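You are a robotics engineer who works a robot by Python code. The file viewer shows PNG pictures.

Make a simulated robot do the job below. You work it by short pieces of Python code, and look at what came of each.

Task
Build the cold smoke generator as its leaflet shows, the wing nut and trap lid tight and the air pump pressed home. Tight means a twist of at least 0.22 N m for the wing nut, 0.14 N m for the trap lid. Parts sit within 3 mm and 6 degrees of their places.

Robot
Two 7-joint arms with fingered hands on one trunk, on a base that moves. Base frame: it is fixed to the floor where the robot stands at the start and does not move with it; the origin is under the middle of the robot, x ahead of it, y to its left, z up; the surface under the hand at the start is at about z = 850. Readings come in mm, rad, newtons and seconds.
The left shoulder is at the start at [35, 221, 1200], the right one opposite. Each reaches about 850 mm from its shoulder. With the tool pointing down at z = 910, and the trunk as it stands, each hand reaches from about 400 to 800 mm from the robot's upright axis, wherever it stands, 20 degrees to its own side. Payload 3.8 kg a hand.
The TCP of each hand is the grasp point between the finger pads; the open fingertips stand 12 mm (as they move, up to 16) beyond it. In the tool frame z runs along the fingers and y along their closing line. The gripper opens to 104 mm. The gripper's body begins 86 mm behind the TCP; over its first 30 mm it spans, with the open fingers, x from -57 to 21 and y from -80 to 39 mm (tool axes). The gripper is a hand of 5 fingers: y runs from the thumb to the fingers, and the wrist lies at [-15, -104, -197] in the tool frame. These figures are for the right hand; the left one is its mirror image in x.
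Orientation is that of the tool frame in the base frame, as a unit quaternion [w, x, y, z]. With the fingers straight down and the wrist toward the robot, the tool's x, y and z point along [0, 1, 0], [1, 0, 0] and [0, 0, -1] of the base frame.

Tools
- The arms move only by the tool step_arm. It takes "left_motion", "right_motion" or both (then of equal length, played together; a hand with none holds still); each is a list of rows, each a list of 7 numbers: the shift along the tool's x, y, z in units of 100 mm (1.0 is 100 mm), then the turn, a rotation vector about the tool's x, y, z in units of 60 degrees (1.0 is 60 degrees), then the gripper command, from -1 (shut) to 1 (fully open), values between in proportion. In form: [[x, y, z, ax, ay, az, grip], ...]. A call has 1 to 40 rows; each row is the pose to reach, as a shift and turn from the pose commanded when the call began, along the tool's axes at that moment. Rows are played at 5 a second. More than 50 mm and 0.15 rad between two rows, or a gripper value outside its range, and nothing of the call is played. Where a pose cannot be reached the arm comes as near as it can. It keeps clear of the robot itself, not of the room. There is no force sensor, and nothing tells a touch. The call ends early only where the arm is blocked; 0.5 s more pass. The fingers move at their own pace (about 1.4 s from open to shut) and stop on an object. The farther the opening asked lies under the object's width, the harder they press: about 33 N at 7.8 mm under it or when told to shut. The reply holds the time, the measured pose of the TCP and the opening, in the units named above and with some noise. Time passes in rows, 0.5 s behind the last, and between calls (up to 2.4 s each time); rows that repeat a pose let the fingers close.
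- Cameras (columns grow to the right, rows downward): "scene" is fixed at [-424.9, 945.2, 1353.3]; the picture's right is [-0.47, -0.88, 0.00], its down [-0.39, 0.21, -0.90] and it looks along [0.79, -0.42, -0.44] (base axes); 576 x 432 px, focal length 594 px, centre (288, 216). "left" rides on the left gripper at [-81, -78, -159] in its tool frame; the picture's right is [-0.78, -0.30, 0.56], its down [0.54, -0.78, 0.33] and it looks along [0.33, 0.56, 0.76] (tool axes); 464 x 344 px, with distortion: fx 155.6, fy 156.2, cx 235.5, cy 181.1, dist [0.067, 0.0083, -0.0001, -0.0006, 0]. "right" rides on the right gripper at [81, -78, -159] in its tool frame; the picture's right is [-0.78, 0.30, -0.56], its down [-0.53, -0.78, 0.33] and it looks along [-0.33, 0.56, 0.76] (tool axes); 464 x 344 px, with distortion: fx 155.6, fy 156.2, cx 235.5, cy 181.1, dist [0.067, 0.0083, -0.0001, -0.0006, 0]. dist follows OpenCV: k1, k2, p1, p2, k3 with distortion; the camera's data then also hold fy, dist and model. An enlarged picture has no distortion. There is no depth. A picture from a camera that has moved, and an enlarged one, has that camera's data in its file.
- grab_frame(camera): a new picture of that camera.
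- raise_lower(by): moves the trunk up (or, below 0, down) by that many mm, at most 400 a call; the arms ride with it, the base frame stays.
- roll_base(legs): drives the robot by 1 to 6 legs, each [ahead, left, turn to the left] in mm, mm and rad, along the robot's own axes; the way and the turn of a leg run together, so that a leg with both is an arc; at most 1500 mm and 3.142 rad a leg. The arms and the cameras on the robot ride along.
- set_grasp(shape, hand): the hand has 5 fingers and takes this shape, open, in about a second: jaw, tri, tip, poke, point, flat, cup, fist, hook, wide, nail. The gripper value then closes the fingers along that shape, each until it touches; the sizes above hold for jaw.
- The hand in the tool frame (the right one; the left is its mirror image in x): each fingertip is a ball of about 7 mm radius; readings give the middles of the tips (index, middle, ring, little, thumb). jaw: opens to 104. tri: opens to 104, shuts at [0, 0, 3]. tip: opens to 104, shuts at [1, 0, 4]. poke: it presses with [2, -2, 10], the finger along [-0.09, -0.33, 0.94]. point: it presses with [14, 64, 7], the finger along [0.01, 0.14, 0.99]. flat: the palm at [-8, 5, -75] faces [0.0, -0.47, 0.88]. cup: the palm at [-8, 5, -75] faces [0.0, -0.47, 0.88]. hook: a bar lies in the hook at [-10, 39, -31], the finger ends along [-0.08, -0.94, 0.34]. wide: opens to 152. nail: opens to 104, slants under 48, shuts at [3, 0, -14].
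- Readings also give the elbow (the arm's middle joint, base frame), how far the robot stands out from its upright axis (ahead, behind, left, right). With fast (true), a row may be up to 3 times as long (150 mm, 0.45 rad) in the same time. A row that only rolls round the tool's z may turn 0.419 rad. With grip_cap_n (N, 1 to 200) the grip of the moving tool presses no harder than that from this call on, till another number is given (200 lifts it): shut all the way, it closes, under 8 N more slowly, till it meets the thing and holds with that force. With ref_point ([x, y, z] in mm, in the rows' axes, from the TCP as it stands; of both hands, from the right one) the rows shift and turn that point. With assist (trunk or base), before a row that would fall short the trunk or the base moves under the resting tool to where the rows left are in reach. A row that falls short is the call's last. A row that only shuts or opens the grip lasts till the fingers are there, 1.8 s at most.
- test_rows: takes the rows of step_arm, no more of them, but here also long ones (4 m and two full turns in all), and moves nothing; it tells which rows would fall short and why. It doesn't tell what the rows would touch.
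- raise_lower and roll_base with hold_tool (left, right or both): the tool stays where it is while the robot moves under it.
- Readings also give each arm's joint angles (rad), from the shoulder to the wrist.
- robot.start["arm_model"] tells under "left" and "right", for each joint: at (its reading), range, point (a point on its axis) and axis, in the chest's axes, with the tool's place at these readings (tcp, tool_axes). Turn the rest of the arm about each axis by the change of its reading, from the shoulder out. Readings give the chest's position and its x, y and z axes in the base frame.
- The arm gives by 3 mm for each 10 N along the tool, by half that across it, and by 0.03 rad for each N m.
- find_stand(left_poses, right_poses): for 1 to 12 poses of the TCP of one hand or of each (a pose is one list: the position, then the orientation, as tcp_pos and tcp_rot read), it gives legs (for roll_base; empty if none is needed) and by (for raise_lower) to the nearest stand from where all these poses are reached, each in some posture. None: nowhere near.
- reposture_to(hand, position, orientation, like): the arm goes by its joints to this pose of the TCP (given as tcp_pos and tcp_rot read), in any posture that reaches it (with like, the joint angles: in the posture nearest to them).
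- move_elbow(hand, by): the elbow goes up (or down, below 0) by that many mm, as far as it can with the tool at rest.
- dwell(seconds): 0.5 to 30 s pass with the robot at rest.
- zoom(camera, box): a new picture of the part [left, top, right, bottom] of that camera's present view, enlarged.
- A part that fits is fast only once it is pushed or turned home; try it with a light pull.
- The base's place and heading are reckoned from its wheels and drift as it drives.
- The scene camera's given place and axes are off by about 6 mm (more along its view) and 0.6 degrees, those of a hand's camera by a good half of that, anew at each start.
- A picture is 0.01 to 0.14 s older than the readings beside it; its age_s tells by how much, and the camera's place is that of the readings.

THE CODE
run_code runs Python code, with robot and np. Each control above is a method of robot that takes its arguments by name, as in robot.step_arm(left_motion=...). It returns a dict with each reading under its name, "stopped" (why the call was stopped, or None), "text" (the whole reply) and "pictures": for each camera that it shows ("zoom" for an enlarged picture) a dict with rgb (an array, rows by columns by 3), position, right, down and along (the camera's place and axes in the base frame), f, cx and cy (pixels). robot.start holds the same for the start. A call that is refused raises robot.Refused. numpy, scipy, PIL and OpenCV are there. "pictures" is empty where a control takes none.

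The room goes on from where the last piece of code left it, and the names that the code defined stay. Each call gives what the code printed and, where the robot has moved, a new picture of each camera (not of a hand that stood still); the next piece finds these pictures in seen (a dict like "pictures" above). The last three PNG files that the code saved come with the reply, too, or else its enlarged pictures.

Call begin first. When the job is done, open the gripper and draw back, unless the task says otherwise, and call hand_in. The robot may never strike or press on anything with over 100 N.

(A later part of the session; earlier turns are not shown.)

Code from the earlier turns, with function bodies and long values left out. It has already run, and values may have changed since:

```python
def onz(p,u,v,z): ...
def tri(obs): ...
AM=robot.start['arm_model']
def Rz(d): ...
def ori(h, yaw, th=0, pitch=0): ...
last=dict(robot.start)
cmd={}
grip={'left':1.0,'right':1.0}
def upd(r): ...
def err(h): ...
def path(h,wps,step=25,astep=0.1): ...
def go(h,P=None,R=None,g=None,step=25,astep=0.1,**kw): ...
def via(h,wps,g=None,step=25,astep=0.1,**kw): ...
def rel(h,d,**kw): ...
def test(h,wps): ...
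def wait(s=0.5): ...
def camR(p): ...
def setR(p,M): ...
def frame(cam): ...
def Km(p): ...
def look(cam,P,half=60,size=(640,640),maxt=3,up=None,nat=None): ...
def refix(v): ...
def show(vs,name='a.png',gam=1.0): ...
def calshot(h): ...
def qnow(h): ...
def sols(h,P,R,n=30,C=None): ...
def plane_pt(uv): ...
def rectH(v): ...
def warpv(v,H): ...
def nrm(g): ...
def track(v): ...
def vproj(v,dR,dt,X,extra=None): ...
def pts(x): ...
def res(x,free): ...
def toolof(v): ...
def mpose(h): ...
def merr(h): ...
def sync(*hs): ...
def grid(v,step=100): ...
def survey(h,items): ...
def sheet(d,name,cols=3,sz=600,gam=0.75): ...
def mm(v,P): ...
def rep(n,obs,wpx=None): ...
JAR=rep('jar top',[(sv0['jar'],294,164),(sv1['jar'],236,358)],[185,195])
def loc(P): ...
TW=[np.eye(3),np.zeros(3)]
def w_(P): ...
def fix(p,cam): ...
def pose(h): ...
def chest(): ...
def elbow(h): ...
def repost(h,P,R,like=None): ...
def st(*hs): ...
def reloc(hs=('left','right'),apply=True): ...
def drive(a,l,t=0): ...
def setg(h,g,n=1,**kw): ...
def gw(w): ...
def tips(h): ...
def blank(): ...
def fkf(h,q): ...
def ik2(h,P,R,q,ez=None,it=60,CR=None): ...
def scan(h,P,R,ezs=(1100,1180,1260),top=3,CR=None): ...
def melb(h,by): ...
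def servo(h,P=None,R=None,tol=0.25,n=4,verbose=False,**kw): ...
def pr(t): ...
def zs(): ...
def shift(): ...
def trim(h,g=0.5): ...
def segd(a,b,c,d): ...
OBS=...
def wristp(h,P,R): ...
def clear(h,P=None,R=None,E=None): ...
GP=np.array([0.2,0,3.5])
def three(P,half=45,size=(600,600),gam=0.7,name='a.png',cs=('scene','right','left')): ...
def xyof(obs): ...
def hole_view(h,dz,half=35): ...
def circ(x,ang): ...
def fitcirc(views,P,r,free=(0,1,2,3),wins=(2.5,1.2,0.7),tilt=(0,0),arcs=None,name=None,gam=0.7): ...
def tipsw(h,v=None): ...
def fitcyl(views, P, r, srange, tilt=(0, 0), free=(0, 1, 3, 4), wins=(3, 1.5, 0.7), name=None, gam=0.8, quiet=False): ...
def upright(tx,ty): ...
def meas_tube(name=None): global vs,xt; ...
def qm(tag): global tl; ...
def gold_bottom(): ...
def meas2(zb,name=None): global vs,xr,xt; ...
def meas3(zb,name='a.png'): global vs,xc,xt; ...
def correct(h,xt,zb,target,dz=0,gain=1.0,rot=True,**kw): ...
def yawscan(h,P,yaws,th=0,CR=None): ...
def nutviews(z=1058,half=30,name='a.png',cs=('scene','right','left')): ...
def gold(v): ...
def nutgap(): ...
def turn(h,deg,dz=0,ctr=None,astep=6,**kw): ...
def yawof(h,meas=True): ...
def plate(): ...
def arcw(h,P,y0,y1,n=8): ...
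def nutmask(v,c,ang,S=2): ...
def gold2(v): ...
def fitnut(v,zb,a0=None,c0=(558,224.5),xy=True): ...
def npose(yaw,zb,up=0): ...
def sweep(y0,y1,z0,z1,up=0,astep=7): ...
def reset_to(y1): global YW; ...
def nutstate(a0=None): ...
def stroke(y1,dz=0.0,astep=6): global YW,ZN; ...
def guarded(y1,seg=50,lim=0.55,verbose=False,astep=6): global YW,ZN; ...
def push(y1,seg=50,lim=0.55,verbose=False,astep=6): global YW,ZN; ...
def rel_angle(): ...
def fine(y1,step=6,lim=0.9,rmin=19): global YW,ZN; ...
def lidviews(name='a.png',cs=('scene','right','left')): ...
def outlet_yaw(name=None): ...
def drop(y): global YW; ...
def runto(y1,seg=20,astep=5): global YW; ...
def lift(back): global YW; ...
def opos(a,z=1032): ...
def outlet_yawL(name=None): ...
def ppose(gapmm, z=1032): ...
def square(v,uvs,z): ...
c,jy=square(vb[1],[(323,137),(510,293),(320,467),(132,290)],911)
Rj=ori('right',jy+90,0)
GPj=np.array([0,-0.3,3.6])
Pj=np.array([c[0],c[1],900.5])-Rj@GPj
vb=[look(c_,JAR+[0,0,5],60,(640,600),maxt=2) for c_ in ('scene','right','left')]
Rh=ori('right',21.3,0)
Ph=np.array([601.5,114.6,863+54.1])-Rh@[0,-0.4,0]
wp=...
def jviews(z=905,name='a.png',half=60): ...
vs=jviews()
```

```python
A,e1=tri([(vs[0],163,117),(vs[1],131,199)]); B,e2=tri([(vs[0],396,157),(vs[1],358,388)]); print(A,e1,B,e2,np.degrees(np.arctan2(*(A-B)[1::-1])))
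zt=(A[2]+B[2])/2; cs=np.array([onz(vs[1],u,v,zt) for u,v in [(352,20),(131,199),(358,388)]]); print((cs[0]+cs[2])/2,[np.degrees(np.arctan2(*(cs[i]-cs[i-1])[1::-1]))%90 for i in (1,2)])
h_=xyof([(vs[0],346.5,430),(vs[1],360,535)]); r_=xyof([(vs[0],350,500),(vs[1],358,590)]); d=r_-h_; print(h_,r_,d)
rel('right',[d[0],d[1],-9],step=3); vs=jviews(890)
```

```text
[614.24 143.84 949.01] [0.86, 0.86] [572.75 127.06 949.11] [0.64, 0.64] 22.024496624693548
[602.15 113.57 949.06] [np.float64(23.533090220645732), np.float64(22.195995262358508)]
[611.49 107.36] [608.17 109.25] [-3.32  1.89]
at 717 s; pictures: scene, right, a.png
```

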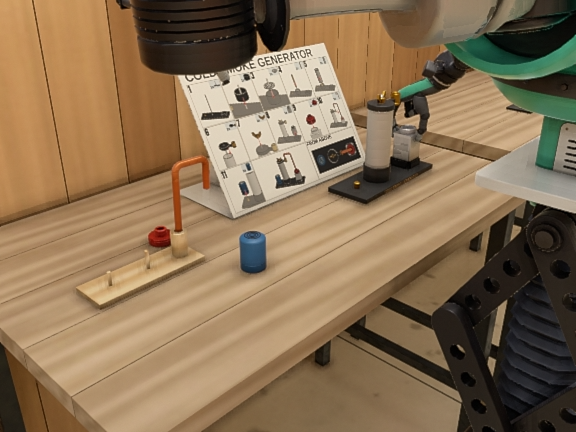

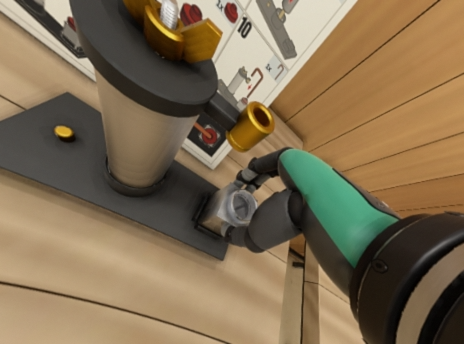

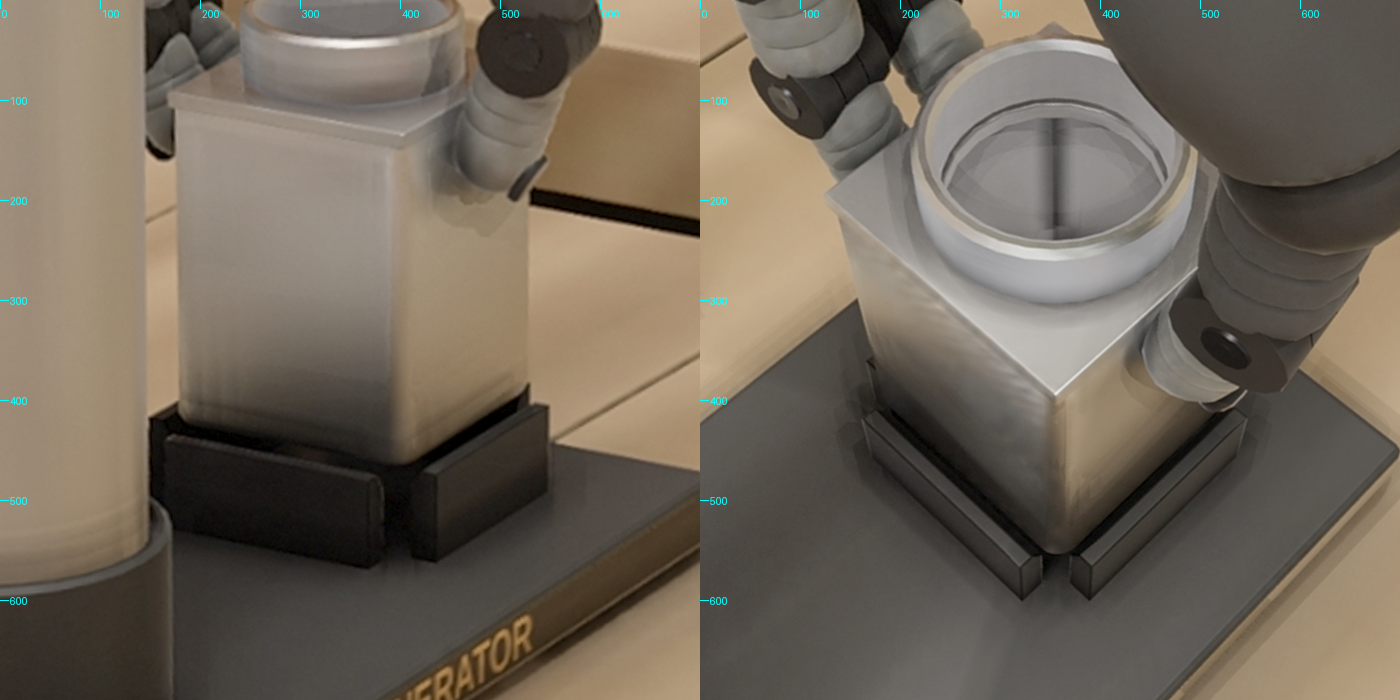

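```python
A,e1=tri([(vs[0],169,94),(vs[1],126,198)]); B,e2=tri([(vs[0],403,134),(vs[1],356,393)]); print(A,e1,B,e2)
u=(A-B); u[2]=0; u/=np.linalg.norm(u); cj=(A+B)/2+22.5*np.array([u[1],-u[0],0]); print('jar',cj,np.degrees(np.arctan2(u[1],u[0])))
# outer top ends of the two near walls
wl=[tri([(vs[0],167,438),(vs[1],163,421)]),tri([(vs[0],368,479),(vs[1],322,570)]),tri([(vs[0],436,474),(vs[1],391,570)]),tri([(vs[0],549,407),(vs[1],547,420)])]; print(wl)
n_=np.array([np.cos(np.radians(21.3)),np.sin(np.radians(21.3)),0]); t_=np.array([-n_[1],n_[0],0])
c1=(wl[0][0]+wl[1][0])/2-28.1*t_; c2=(wl[2][0]+wl[3][0])/2+28.1*n_; print(c1,c2)
d=(c1+c2)/2-cj; print(d)
```

```text
[610.35 145.4  939.53] [0.95, 0.95] [568.77 128.9  939.97] [0.57, 0.57]
jar [597.85 116.23 939.75] 21.63339427980212
[(array([607.91, 148.38, 879.56]), [0.8, 0.8]), (array([571.19, 133.98, 879.55]), [0.85, 0.85]), (array([566.43, 123.43, 879.45]), [0.61, 0.61]), (array([580.68,  86.67, 879.17]), [0.59, 0.59])]
[599.76 115.   879.56] [599.73 115.26 879.31]
[  1.89  -1.11 -60.32]
at 717 s; pictures: none, as the robot has not moved
```

```python
P,R=cmd['right']; go('right',P+[1.9,-1.1,0],Rz(-0.3)@R); rel('right',[0,0,-8],step=1.6); st('right'); rel('right',[0,0,-9],step=2); st('right'); print(tips('right')[[0,1,4]].tolist())
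vs=jviews(890)
```

```text
right [599.64 116.06 928.66] err [-0.68  0.38  0.7 ] [ 0.16  0.15 -0.15] w 40.2 elb [ 301. -150. 1266.] q [ 0.87  1.33 -1.36  1.84  0.75 -0.65  0.87] chest z 1326.6
right [599.55 116.2  919.87] err [-0.77  0.52  0.91] [ 0.07  0.02 -0.1 ] w 40.2 elb [ 299. -149. 1262.] q [ 0.86  1.32 -1.36  1.82  0.72 -0.63  0.89] chest z 1326.6
[[9.2, 27.9, 4.4], [-9.2, 28.4, 4.0], [1.0, -29.3, 2.9]]
at 720 s; pictures: scene, right, a.png
```

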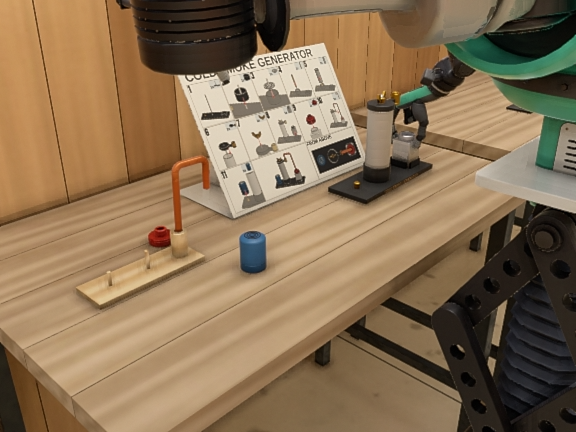

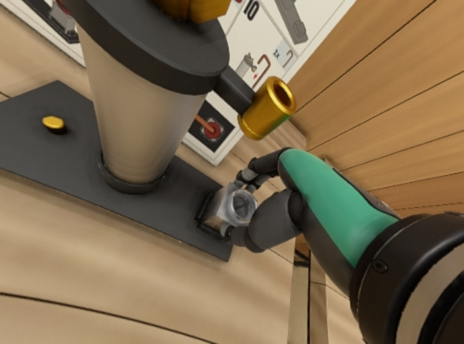

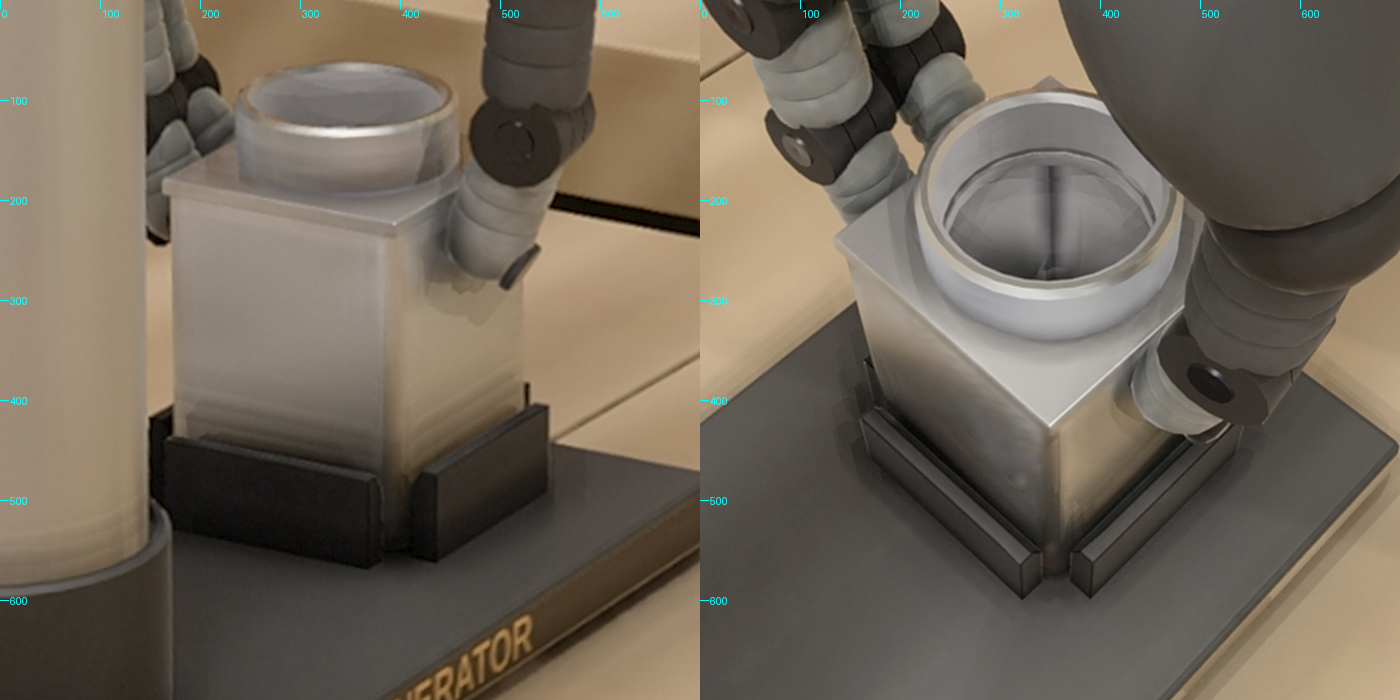

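```python
import inspect
st('right')
rel('right',[0,0,-1.5]); st('right')
vs=jviews()
```

```text
right [599.55 116.2  919.87] err [-0.77  0.52  0.91] [ 0.07  0.02 -0.1 ] w 40.2 elb [ 299. -149. 1262.] q [ 0.86  1.32 -1.36  1.82  0.72 -0.63  0.89] chest z 1326.6
right [599.77 116.56 917.6 ] err [-0.54  0.88  0.15] [ 0.09  0.04 -0.1 ] w 40.2 elb [ 301. -150. 1263.] q [ 0.86  1.32 -1.36  1.82  0.72 -0.63  0.89] chest z 1326.6
at 721 s; pictures: scene, a.png
```

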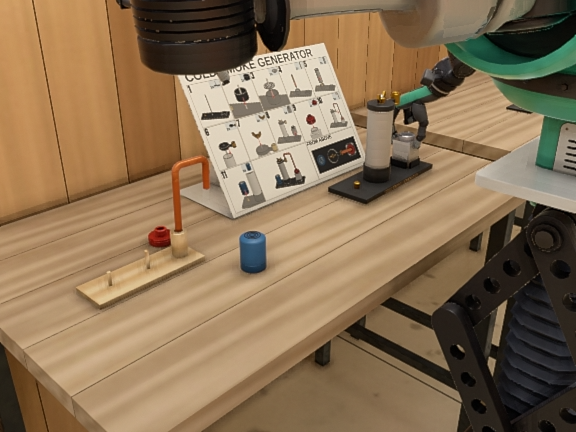

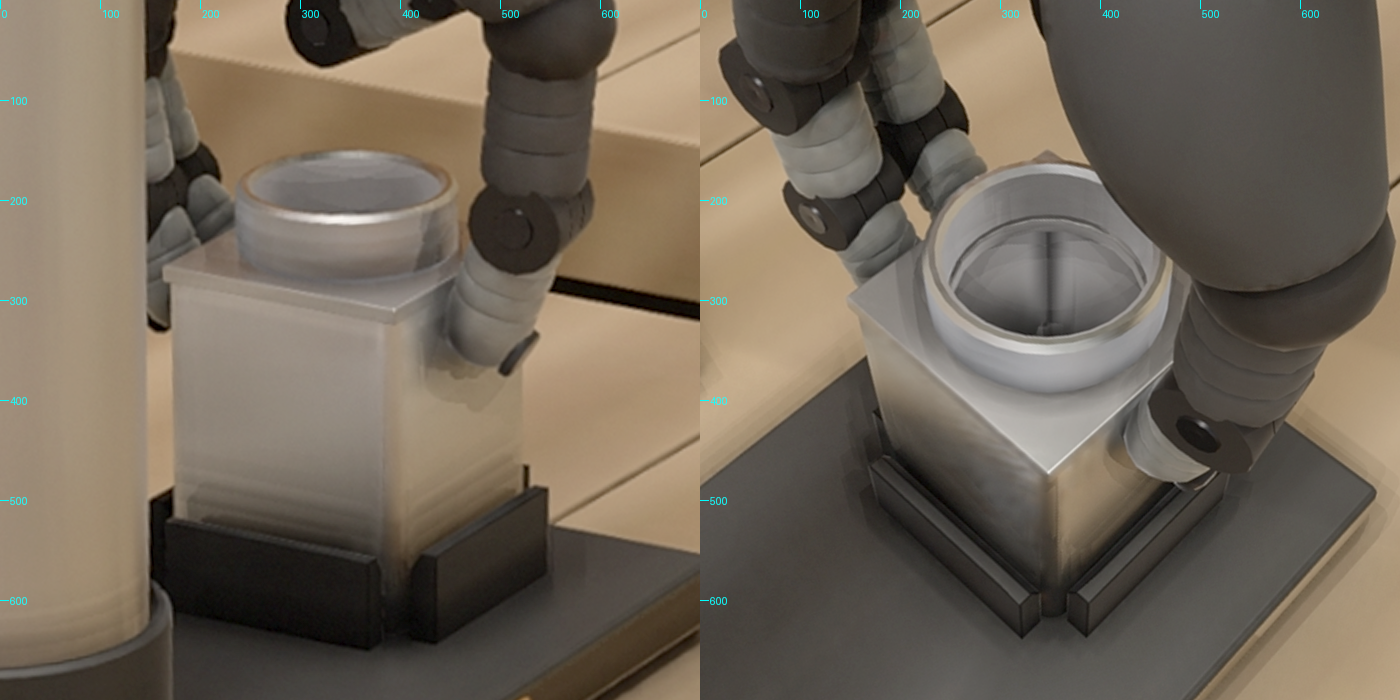

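```python
rel('right',[0,0,-1.2]); st('right')
vs0=jviews(name='b.png')
setg('right',gw(66),2); st('right')
vs1=jviews(name='a.png')
```

```text
right [599.92 116.31 917.22] err [-0.4   0.63  0.96] [ 0.12  0.02 -0.12] w 40.1 elb [ 301. -150. 1263.] q [ 0.86  1.32 -1.36  1.82  0.72 -0.63  0.89] chest z 1326.6
right [600.15 115.34 917.65] err [-0.17 -0.34  1.39] [ 0.06  0.03 -0.17] w 67.5 elb [ 303. -145. 1259.] q [ 0.86  1.32 -1.36  1.81  0.72 -0.63  0.89] chest z 1326.6
at 723 s; pictures: scene, right, b.png, a.png
```

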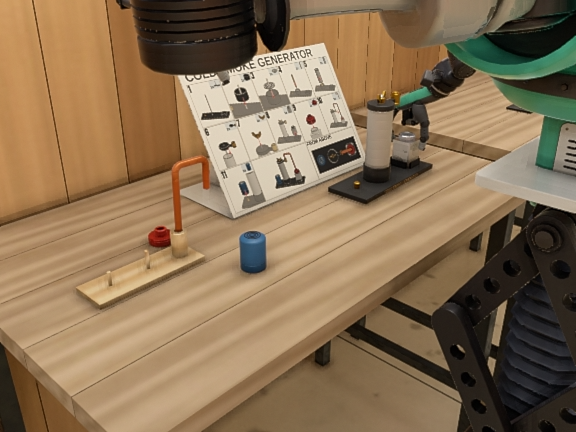

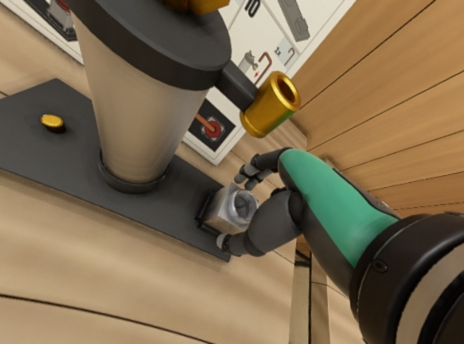

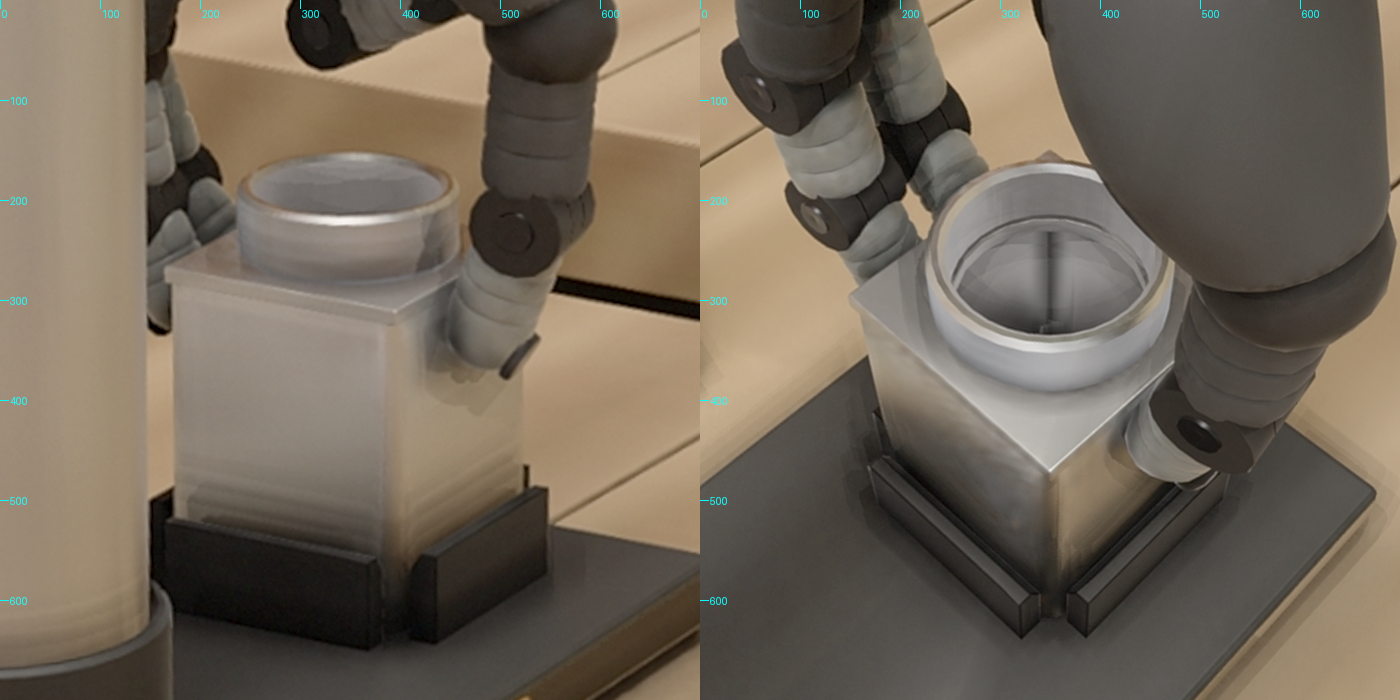

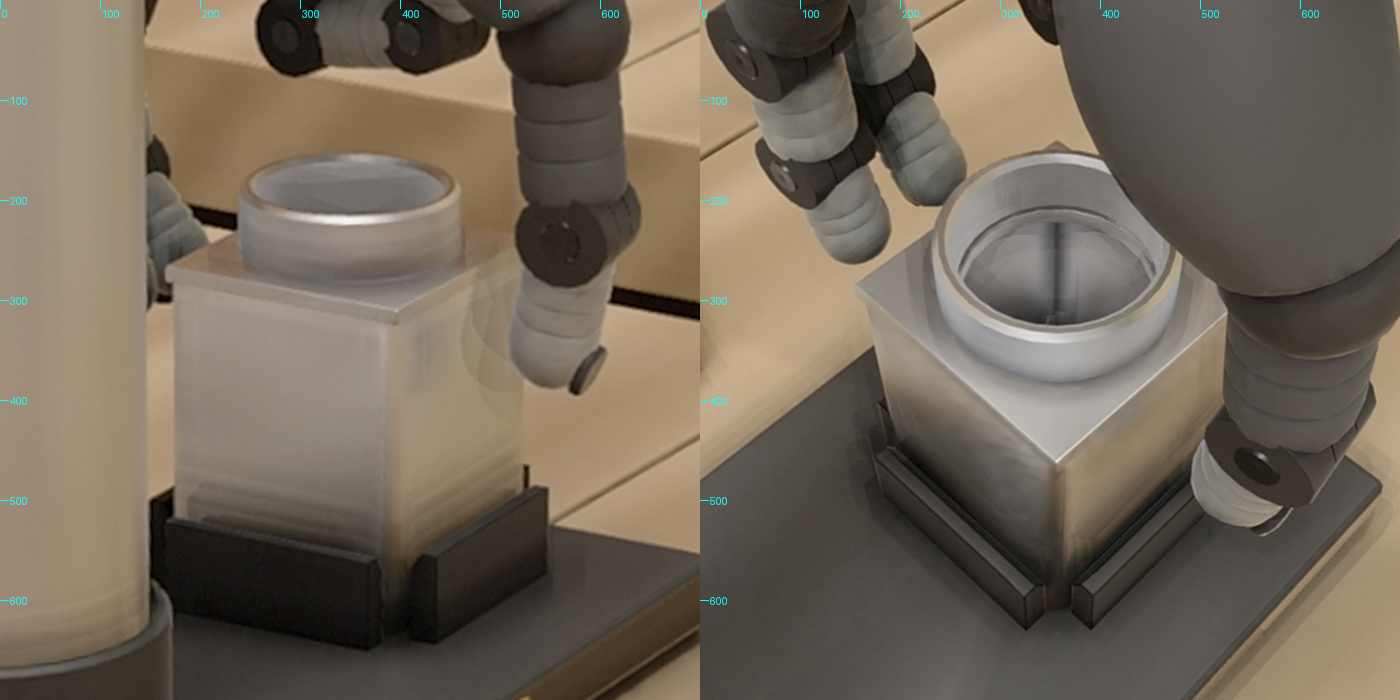

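```python
rel('right',[0,0,45],step=15); 
vj=[look(c_,[601.5,114.6,925],45,(700,700),maxt=2) for c_ in ('scene','right')]; show([grid(v) for v in vj],'a.png',.7)
v=look('scene',[640,430,930],130,(1500,1100),maxt=3); show(v,'b.png')
print(OBS)
```

```text
{'pipe1': (array([436. , 708.5, 860. ]), array([ 436. ,  708.5, 1015. ]), 6), 'pipe2': (array([ 436. ,  708.5, 1015. ]), array([ 457,  648, 1015]), 6), 'rod': (array([556.72, 225.31, 860.  ]), array([ 556.72,  225.31, 1049.11]), 3), 'leafL': (array([535., 580., 855.]), array([ 669.,  626., 1123.]), 3), 'leafT': (array([ 669.,  626., 1123.]), array([ 803.,  225., 1123.]), 3), 'stack': (array([556.72, 225.31, 860.  ]), array([ 556.72,  225.31, 1035.  ]), 30)}
at 724 s; pictures: scene, right, a.png, b.png
```

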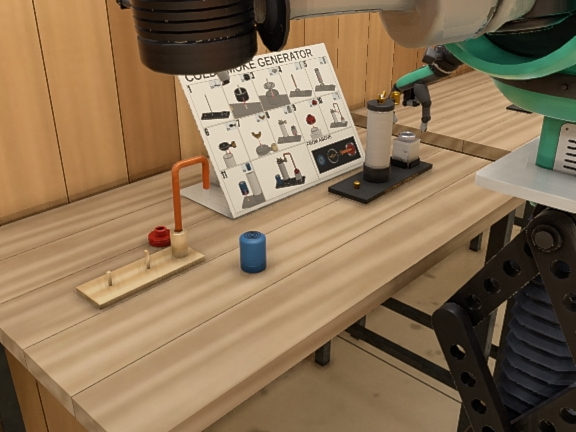

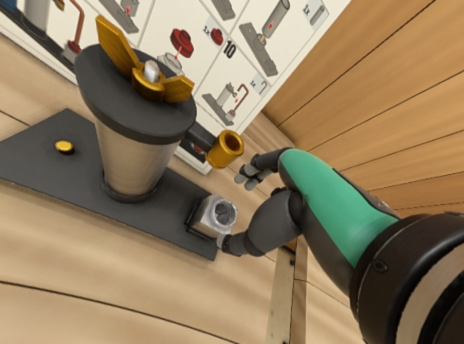

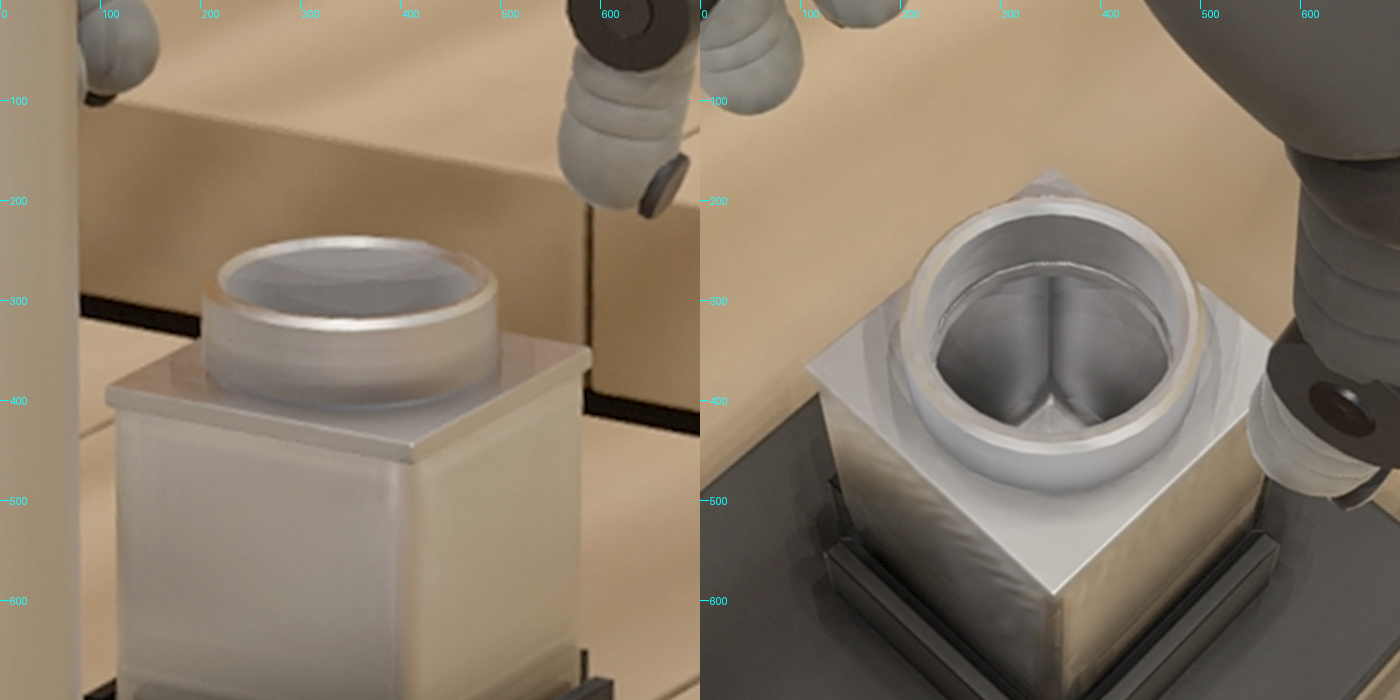

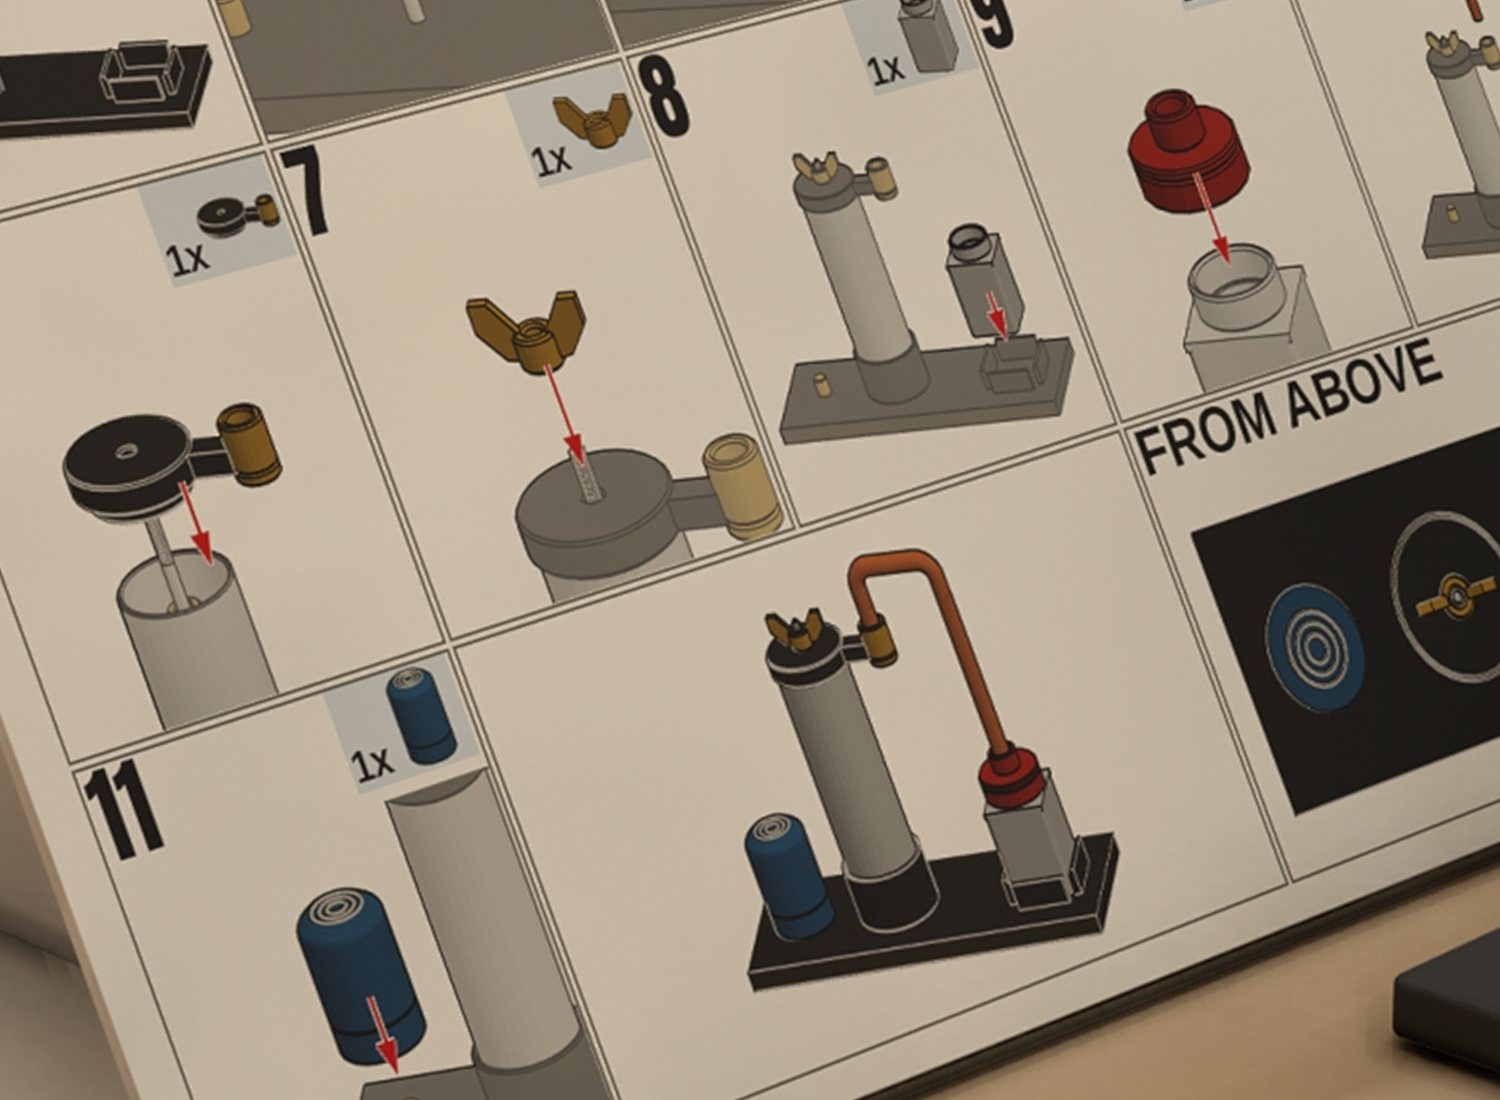

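```python
xj=fitcirc(vj,[601.5,114.6,934],16.2,name='b.png',wins=(1.2,0.8,0.5))
print(tri([(vj[0],412,445),(vj[1],355,595)]), tri([(vj[0],107,393),(vj[1],106,368)]))
rel('right',[0,0,25],step=15)
go('right',np.array([560,-10,1010.]),ori('right',21,0)); st()
v=look('scene',[511.7,719.8,870],45,(700,700)); 
try:
    v2=look('left',[511.7,719.8,870],45,(700,700)); show([grid(v),grid(v2)],'a.png',.7)
except Exception as e: print(e); show(grid(v))
```

```text
circle [600.34 114.8  934.34  15.79] tilt [0. 0.] med res 0.06 128
(array([571.61, 128.11, 922.75]), [0.37, 0.37]) (array([614.24, 143.91, 921.86]), [0.27, 0.27])
left [ 431.54  617.43 1161.71] err [ 1.54 -2.57  1.71] [-0.06 -0.06 -0.19] w 58.8 elb [  34.  789. 1306.] q [ 1.41  1.15 -1.36  1.7   2.05 -1.01 -0.04] chest z 1325.9
right [ 561.53  -11.19 1012.05] err [ 1.53 -1.19  2.05] [ 0.2  -0.07 -0.17] w 67.5 elb [ 206. -198. 1360.] q [ 0.87  1.81 -1.31  2.01  1.25 -0.49  0.43] chest z 1325.9
at 726 s; pictures: scene, right, b.png, a.png
```

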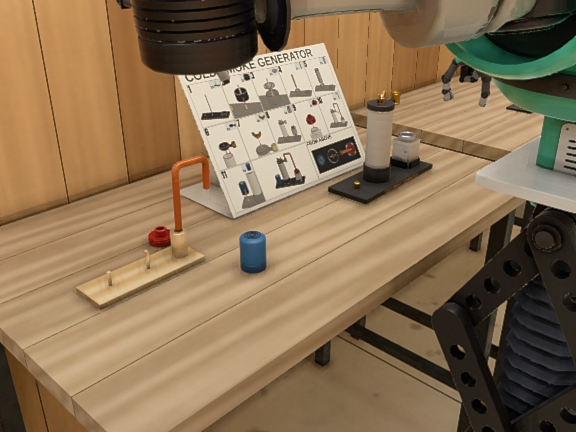

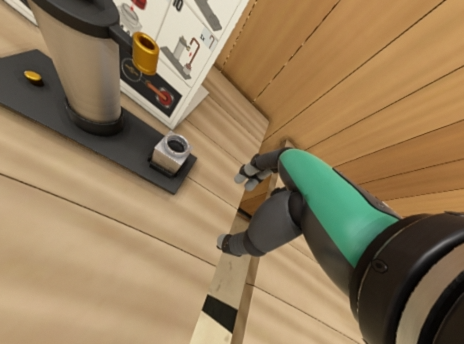

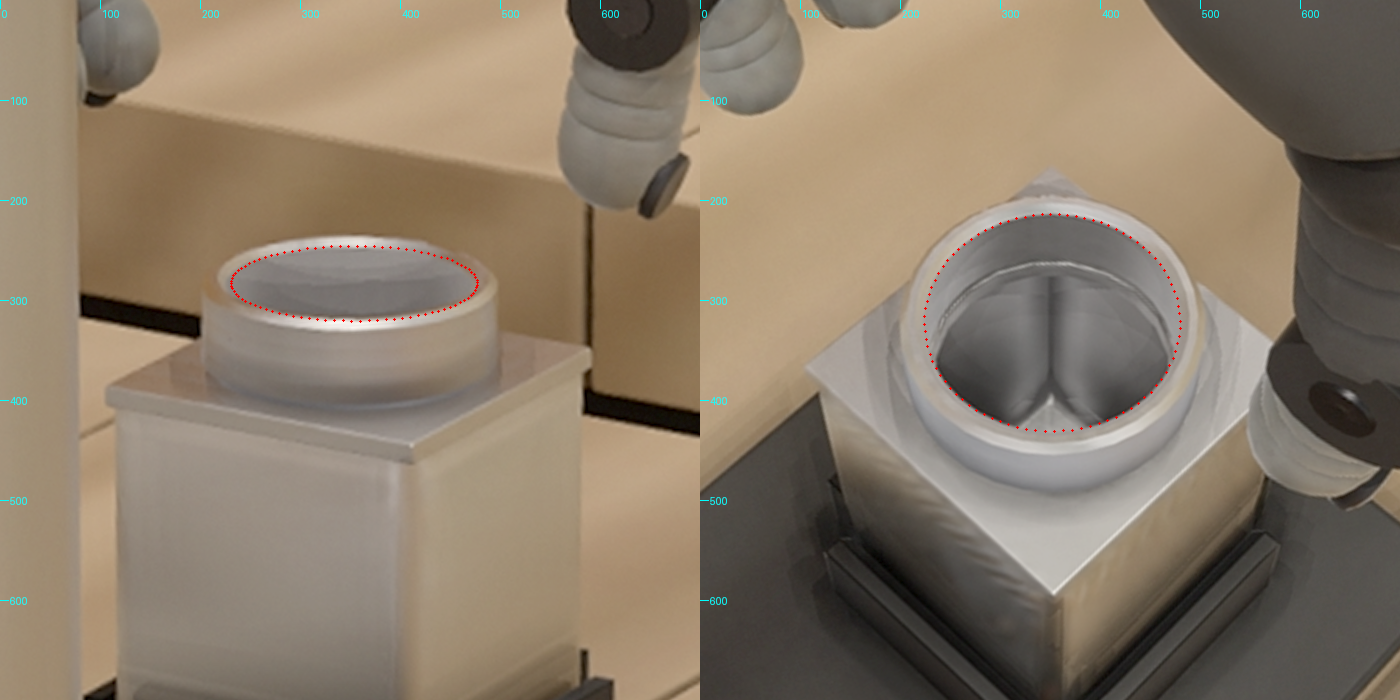

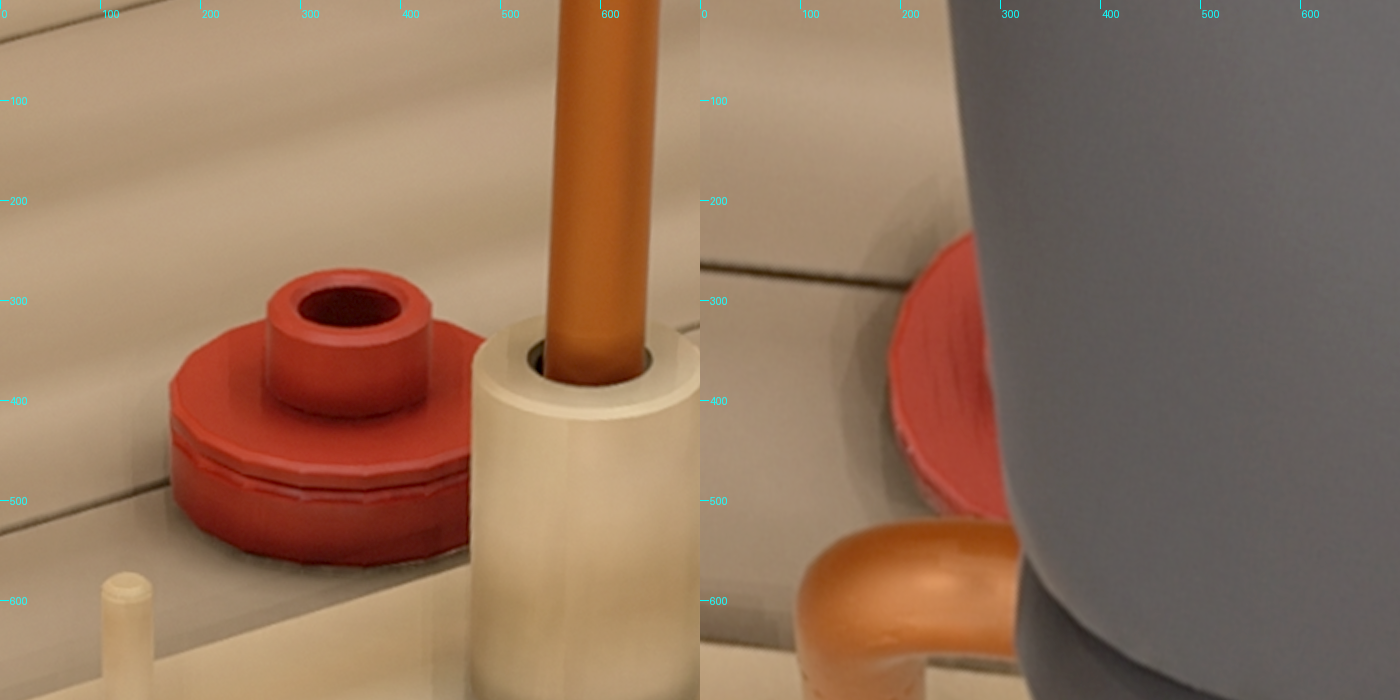

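```python
NECK=xj[:3].copy()
RED=np.array([511.7,719.8,876.])
for th in (0,25):
    print('th',th); yawscan('left',np.array([511.7,719.8,864.]),[-90,-75,-60,-45,60,80,100],th=th)
```

```text
th 0
left -90 None
left -75 None
left -60 None
left -45 (np.float64(0.47), array([ 1.09,  0.47, -1.42,  0.5 ,  2.15, -0.96, -1.47]), array([ 175.,  683., 1200.]))
left 60 (np.float64(0.88), array([ 1.08,  0.57, -1.57,  1.17,  0.56, -1.12,  1.67]), array([ 155.,  702., 1200.]))
left 80 (np.float64(0.71), array([ 1.11,  0.43, -1.6 ,  0.99,  0.65, -1.3 ,  1.9 ]), array([ 185.,  673., 1200.]))
left 100 (np.float64(0.59), array([ 1.14,  0.24, -1.61,  0.68,  0.78, -1.41,  2.07]), array([ 217.,  627., 1200.]))
th 25
left -90 None
left -75 None
left -60 None
left -45 None
left 60 (np.float64(0.91), array([ 0.99,  0.79, -1.58,  1.37,  0.34, -0.74,  2.09]), array([  97.,  740., 1200.]))
left 80 (np.float64(0.59), array([ 1.05,  0.68, -1.66,  1.34,  0.36, -1.04,  2.41]), array([ 127.,  724., 1200.]))
left 100 (np.float64(0.35), array([ 1.11,  0.53, -1.72,  1.2 ,  0.5 , -1.28,  2.65]), array([ 164.,  694., 1200.]))
at 726 s; pictures: none, as the robot has not moved
```

```python
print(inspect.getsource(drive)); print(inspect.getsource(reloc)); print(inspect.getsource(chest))
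print(last['text'][-900:])
s=frame('scene')
for nm,(u,v_,z) in dict(leg1=(322,362,0),leg2=(472,250,0),corner=(0,338,849.5),edge1=(85,432,849.5),edge2=(180,432,849.5),edge3=(400,290,849.5),edge4=(520,203,849.5)).items():
    p=onz(s,u,v_,z); d=p[:2]-[47.6,286.3]; print(nm,p,'ahead,left',d@[.942,.335],d@[-.335,.942])
z=robot.zoom(camera='scene',box=[250,150,576,432])['pictures']['zoom']; z2=robot.zoom(camera='scene',box=[0,230,288,432])['pictures']['zoom']
show([z2,z],'a.png',0.5)
```

```text
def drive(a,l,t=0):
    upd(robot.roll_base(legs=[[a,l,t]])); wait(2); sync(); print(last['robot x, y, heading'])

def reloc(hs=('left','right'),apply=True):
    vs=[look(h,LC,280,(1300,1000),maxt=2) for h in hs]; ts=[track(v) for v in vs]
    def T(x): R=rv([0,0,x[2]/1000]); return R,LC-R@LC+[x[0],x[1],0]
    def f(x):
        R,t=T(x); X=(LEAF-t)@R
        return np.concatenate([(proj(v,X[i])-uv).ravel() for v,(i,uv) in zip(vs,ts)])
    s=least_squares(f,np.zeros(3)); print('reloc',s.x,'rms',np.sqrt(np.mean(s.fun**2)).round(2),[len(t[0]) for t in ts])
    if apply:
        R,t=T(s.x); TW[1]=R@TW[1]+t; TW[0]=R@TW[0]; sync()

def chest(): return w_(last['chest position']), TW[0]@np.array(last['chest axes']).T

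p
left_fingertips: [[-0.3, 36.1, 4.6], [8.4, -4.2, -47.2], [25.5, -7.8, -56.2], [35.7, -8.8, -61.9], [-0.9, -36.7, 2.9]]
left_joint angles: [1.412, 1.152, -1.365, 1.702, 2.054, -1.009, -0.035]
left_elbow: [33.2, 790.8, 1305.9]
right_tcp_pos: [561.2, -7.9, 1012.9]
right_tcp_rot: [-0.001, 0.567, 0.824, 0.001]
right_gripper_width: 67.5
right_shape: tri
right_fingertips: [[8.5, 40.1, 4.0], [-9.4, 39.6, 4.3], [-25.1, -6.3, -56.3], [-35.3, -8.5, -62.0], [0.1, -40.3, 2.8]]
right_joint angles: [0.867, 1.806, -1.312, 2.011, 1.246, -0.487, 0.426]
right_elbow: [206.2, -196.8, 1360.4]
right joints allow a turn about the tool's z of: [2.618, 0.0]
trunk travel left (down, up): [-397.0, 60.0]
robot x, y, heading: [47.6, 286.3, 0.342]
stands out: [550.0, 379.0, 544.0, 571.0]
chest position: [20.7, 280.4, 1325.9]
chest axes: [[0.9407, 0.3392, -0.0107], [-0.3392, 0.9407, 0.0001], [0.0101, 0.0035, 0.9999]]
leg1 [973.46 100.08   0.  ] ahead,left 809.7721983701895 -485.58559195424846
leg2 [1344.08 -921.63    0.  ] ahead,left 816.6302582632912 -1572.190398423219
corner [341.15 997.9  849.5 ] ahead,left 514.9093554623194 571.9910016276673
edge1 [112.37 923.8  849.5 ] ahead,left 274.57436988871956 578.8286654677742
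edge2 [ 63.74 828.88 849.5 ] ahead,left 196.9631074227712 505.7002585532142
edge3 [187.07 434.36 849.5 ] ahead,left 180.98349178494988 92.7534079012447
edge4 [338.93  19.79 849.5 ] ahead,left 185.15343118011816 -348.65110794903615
at 726 s; pictures: a.png
```

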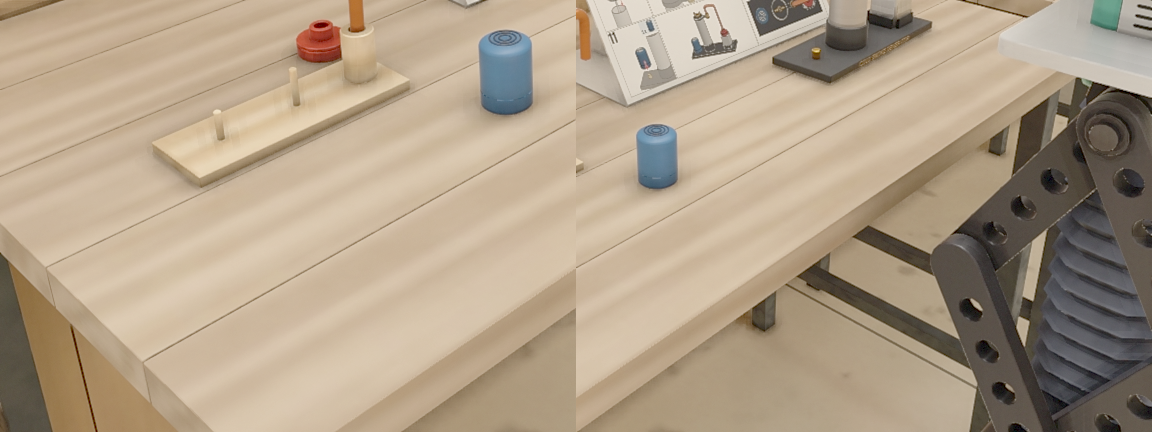

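```python
C0,RC0=chest()
def CRof(a=0,l=0,t=0,dz=0):
    B=w_(np.r_[last['robot x, y, heading'][:2],0]); C,Rc=chest(); M=Rz(np.degrees(t)); hd=np.arctan2(Rc[1,0],Rc[0,0])
    return (B+M@(C-B)+Rz(np.degrees(hd))@[a,l,dz], M@Rc)
for l,t in ((100,0),(150,0),(100,-0.12)):
    print('left',l,t); yawscan('left',np.array([511.7,719.8,864.]),[-90,-80,-70,-60],th=0,CR=CRof(0,l,t))
f=frame('left'); show(f,'a.png',.6)
```

```text
left 100 0
left -90 None
left -80 None
left -70 None
left -60 None
left 150 0
left -90 None
left -80 None
left -70 None
left -60 None
left 100 -0.12
left -90 None
left -80 None
left -70 (np.float64(0.36), array([ 1.11,  0.37, -1.44,  0.4 ,  2.15, -1.15, -1.73]), array([ 205.,  734., 1200.]))
left -60 (np.float64(0.66), array([ 1.08,  0.53, -1.45,  0.7 ,  2.11, -0.96, -1.47]), array([ 177.,  773., 1200.]))
at 726 s; pictures: a.png
```

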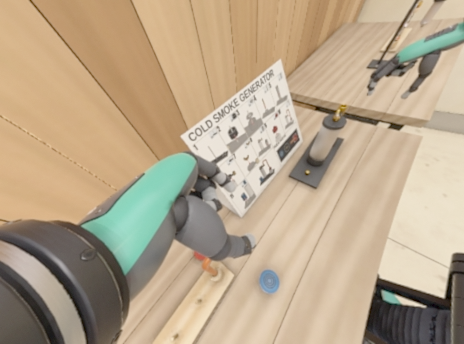

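```python
def line(a,b,n=25): return np.linspace(np.array(a,float),np.array(b,float),n)
def cloud(*segs): return np.vstack([np.c_[line(a,b),np.full(25,r)] for a,b,r in segs])
def sdbox(p,lo,hi):
    c=(np.array(lo)+hi)/2; e=(np.array(hi)-lo)/2; q=np.abs(p-c)-e
    return np.linalg.norm(np.maximum(q,0),axis=1)+np.minimum(q.max(1),0)
def sdcap(p,a,b,r):
    a=np.array(a,float); b=np.array(b,float); t=np.clip((p-a)@(b-a)/((b-a)@(b-a)),0,1); return np.linalg.norm(p-a-t[:,None]*(b-a),axis=1)-r
def handclear(h,P,R,cl,E=None,detail=False):
    p=(cl[:,:3]-P)@R
    if h=='left': p=p*[-1,1,1]
    d=dict(body=sdbox(p,[-58,-80,-129],[24,45,-40]),fing=sdbox(p,[-20,-58,-86],[20,60,11]),wrist=sdcap(p,[-15,-55,-115],[-15,-104,-197],48),cam=np.minimum(sdcap(p,[81,-78,-159],[81,-98,-184],30),sdcap(p,[81,-98,-184],[-15,-104,-197],25)))
    if E is not None: d['fore']=sdcap(cl[:,:3],wristp(h,P,R),E,45)
    d={k:float((v-cl[:,3]).min()) for k,v in d.items()}
    return {k:round(v) for k,v in d.items()} if detail else min(d.values())
CL_pipe=cloud(([436,708.5,860],[434,709,1015],6),([434,709,1015],[457,648,1015],6),([457,648,1015],[457,648,961],6),([436,708.5,860],[436,708.5,895],15))
CL_leaf=cloud(([535,580,855],[669,626,1123],3),([669,626,1123],[803,225,1123],3),([580,447,855],[714,493,1123],3),([558,513,855],[691,560,1123],3))
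CL=np.vstack([CL_pipe,CL_leaf])
q0=np.array(last['left_joint angles'])
def search(h,G,CL,CR,yaws,ths,pits,gp=GP,top=6,seeds=None):
    out=[]
    C,Rc=CR; S=C+Rc@np.array(AM[h]['point'][1])
    for y in yaws:
        for th in ths:
            for pt in pits:
                R=ori(h,y,th,pt); P=G-R@gp; c=handclear(h,P,R,CL)
                if c<8: continue
                dW=np.linalg.norm(wristp(h,P,R)-S)
                out.append((c,y,th,pt,dW))
    return out
print(AM['left'].keys())
for l,t in ((0,0),(0,-.2),(100,-.2),(100,-.3)):
    o=search('left',np.array([511.7,719.8,860.5]),CL,CRof(0,l,t),range(-100,111,10),range(-30,41,10),range(-30,31,10))
    o=[x for x in o if x[4]<640]; o.sort(key=lambda x:-x[0]); print(l,t,len(o),[tuple(np.round(x).astype(int).tolist()) for x in o[:8]])
R_=ori('left',-45); print(np.linalg.norm(wristp('left',np.array([511.7,719.8,864.]),R_)-(C0+RC0@np.array(AM['left']['point'][1]))), C0+RC0@np.array(AM['left']['point'][1]))
```

```text
dict_keys(['at', 'range', 'point', 'axis', 'slides', 'tcp', 'tool_axes', 'A', 'Pp', 'K', 'K2'])
0 0 35 [(26, -50, 0, 10, 630), (23, -70, -10, 0, 625), (20, -60, -10, 20, 637), (20, -60, -10, 10, 621), (18, -40, 0, 10, 609), (18, -40, 0, 30, 630), (18, -40, 0, 20, 617), (18, 80, -10, -20, 623)]
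0 -0.2 96 [(38, -80, 0, 0, 633), (36, -70, 0, 10, 636), (32, -60, 0, 10, 616), (32, -60, 0, 20, 633), (31, 90, -20, -30, 631), (30, -50, 10, 10, 628), (30, 100, -20, -30, 633), (28, 80, -20, -30, 628)]
100 -0.2 119 [(38, -80, 0, 10, 637), (38, -80, 0, 0, 620), (36, -70, 0, 10, 617), (36, -70, 0, 20, 633), (36, -60, 10, 10, 629), (33, -70, 10, 0, 638), (32, -50, 10, 30, 630), (32, -60, 0, 10, 596)]
100 -0.3 156 [(40, -80, 10, 0, 634), (39, -70, 10, 10, 631), (38, -80, 0, 20, 640), (38, -80, 0, 10, 619), (38, -80, 0, 0, 601), (38, -90, 0, 10, 638), (37, -60, 10, 20, 624), (36, -70, 0, 10, 599)]
615.6112135960733 [ -16.65  500.22 1325.8 ]
at 726 s; pictures: none, as the robot has not moved
```

```python
print(TW)
go('right',np.array([500,60,1100.]),ori('right',20,40))
reloc(apply=False)
drive(-15,100,-0.22)
print(last['text'][:200]); st()
reloc()
```

```text
[array([[ 1.,  0.,  0.],
       [-0.,  1.,  0.],
       [ 0.,  0.,  1.]]), array([-0.18, -1.49,  0.  ])]
reloc [0.25 1.35 0.59] rms 1.23 [245, 244]
[8.3, 382.2, 0.124]
clock: 731.9
left_tcp_pos: [459.0, 623.6, 1161.5]
left_tcp_rot: [0.134, 0.826, 0.5, -0.221]
left_gripper_width: 58.8
left_shape: tip
left_fingertips: [[-0.3, 36.1, 4.6], [8.4, -4.2, -47.2], [25.5, -7.
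left [ 458.22  621.02 1161.16] err [0. 0. 0.] [0. 0. 0.] w 58.8 elb [ 108.  874. 1307.] q [ 1.41  1.15 -1.36  1.7   2.05 -1.01 -0.04] chest z 1325.3
right [ 401.     62.03 1102.1 ] err [0. 0. 0.] [0. 0. 0.] w 67.5 elb [   9. -124. 1361.] q [ 1.18  1.96 -1.52  2.04  2.49 -0.62 -0.3 ] chest z 1325.3
reloc [0.41 2.03 3.51] rms 1.24 [231, 237]
at 732 s; pictures: scene, right, left, 2227_zoom.png, 2228_zoom.png, 2229_zoom.png
```

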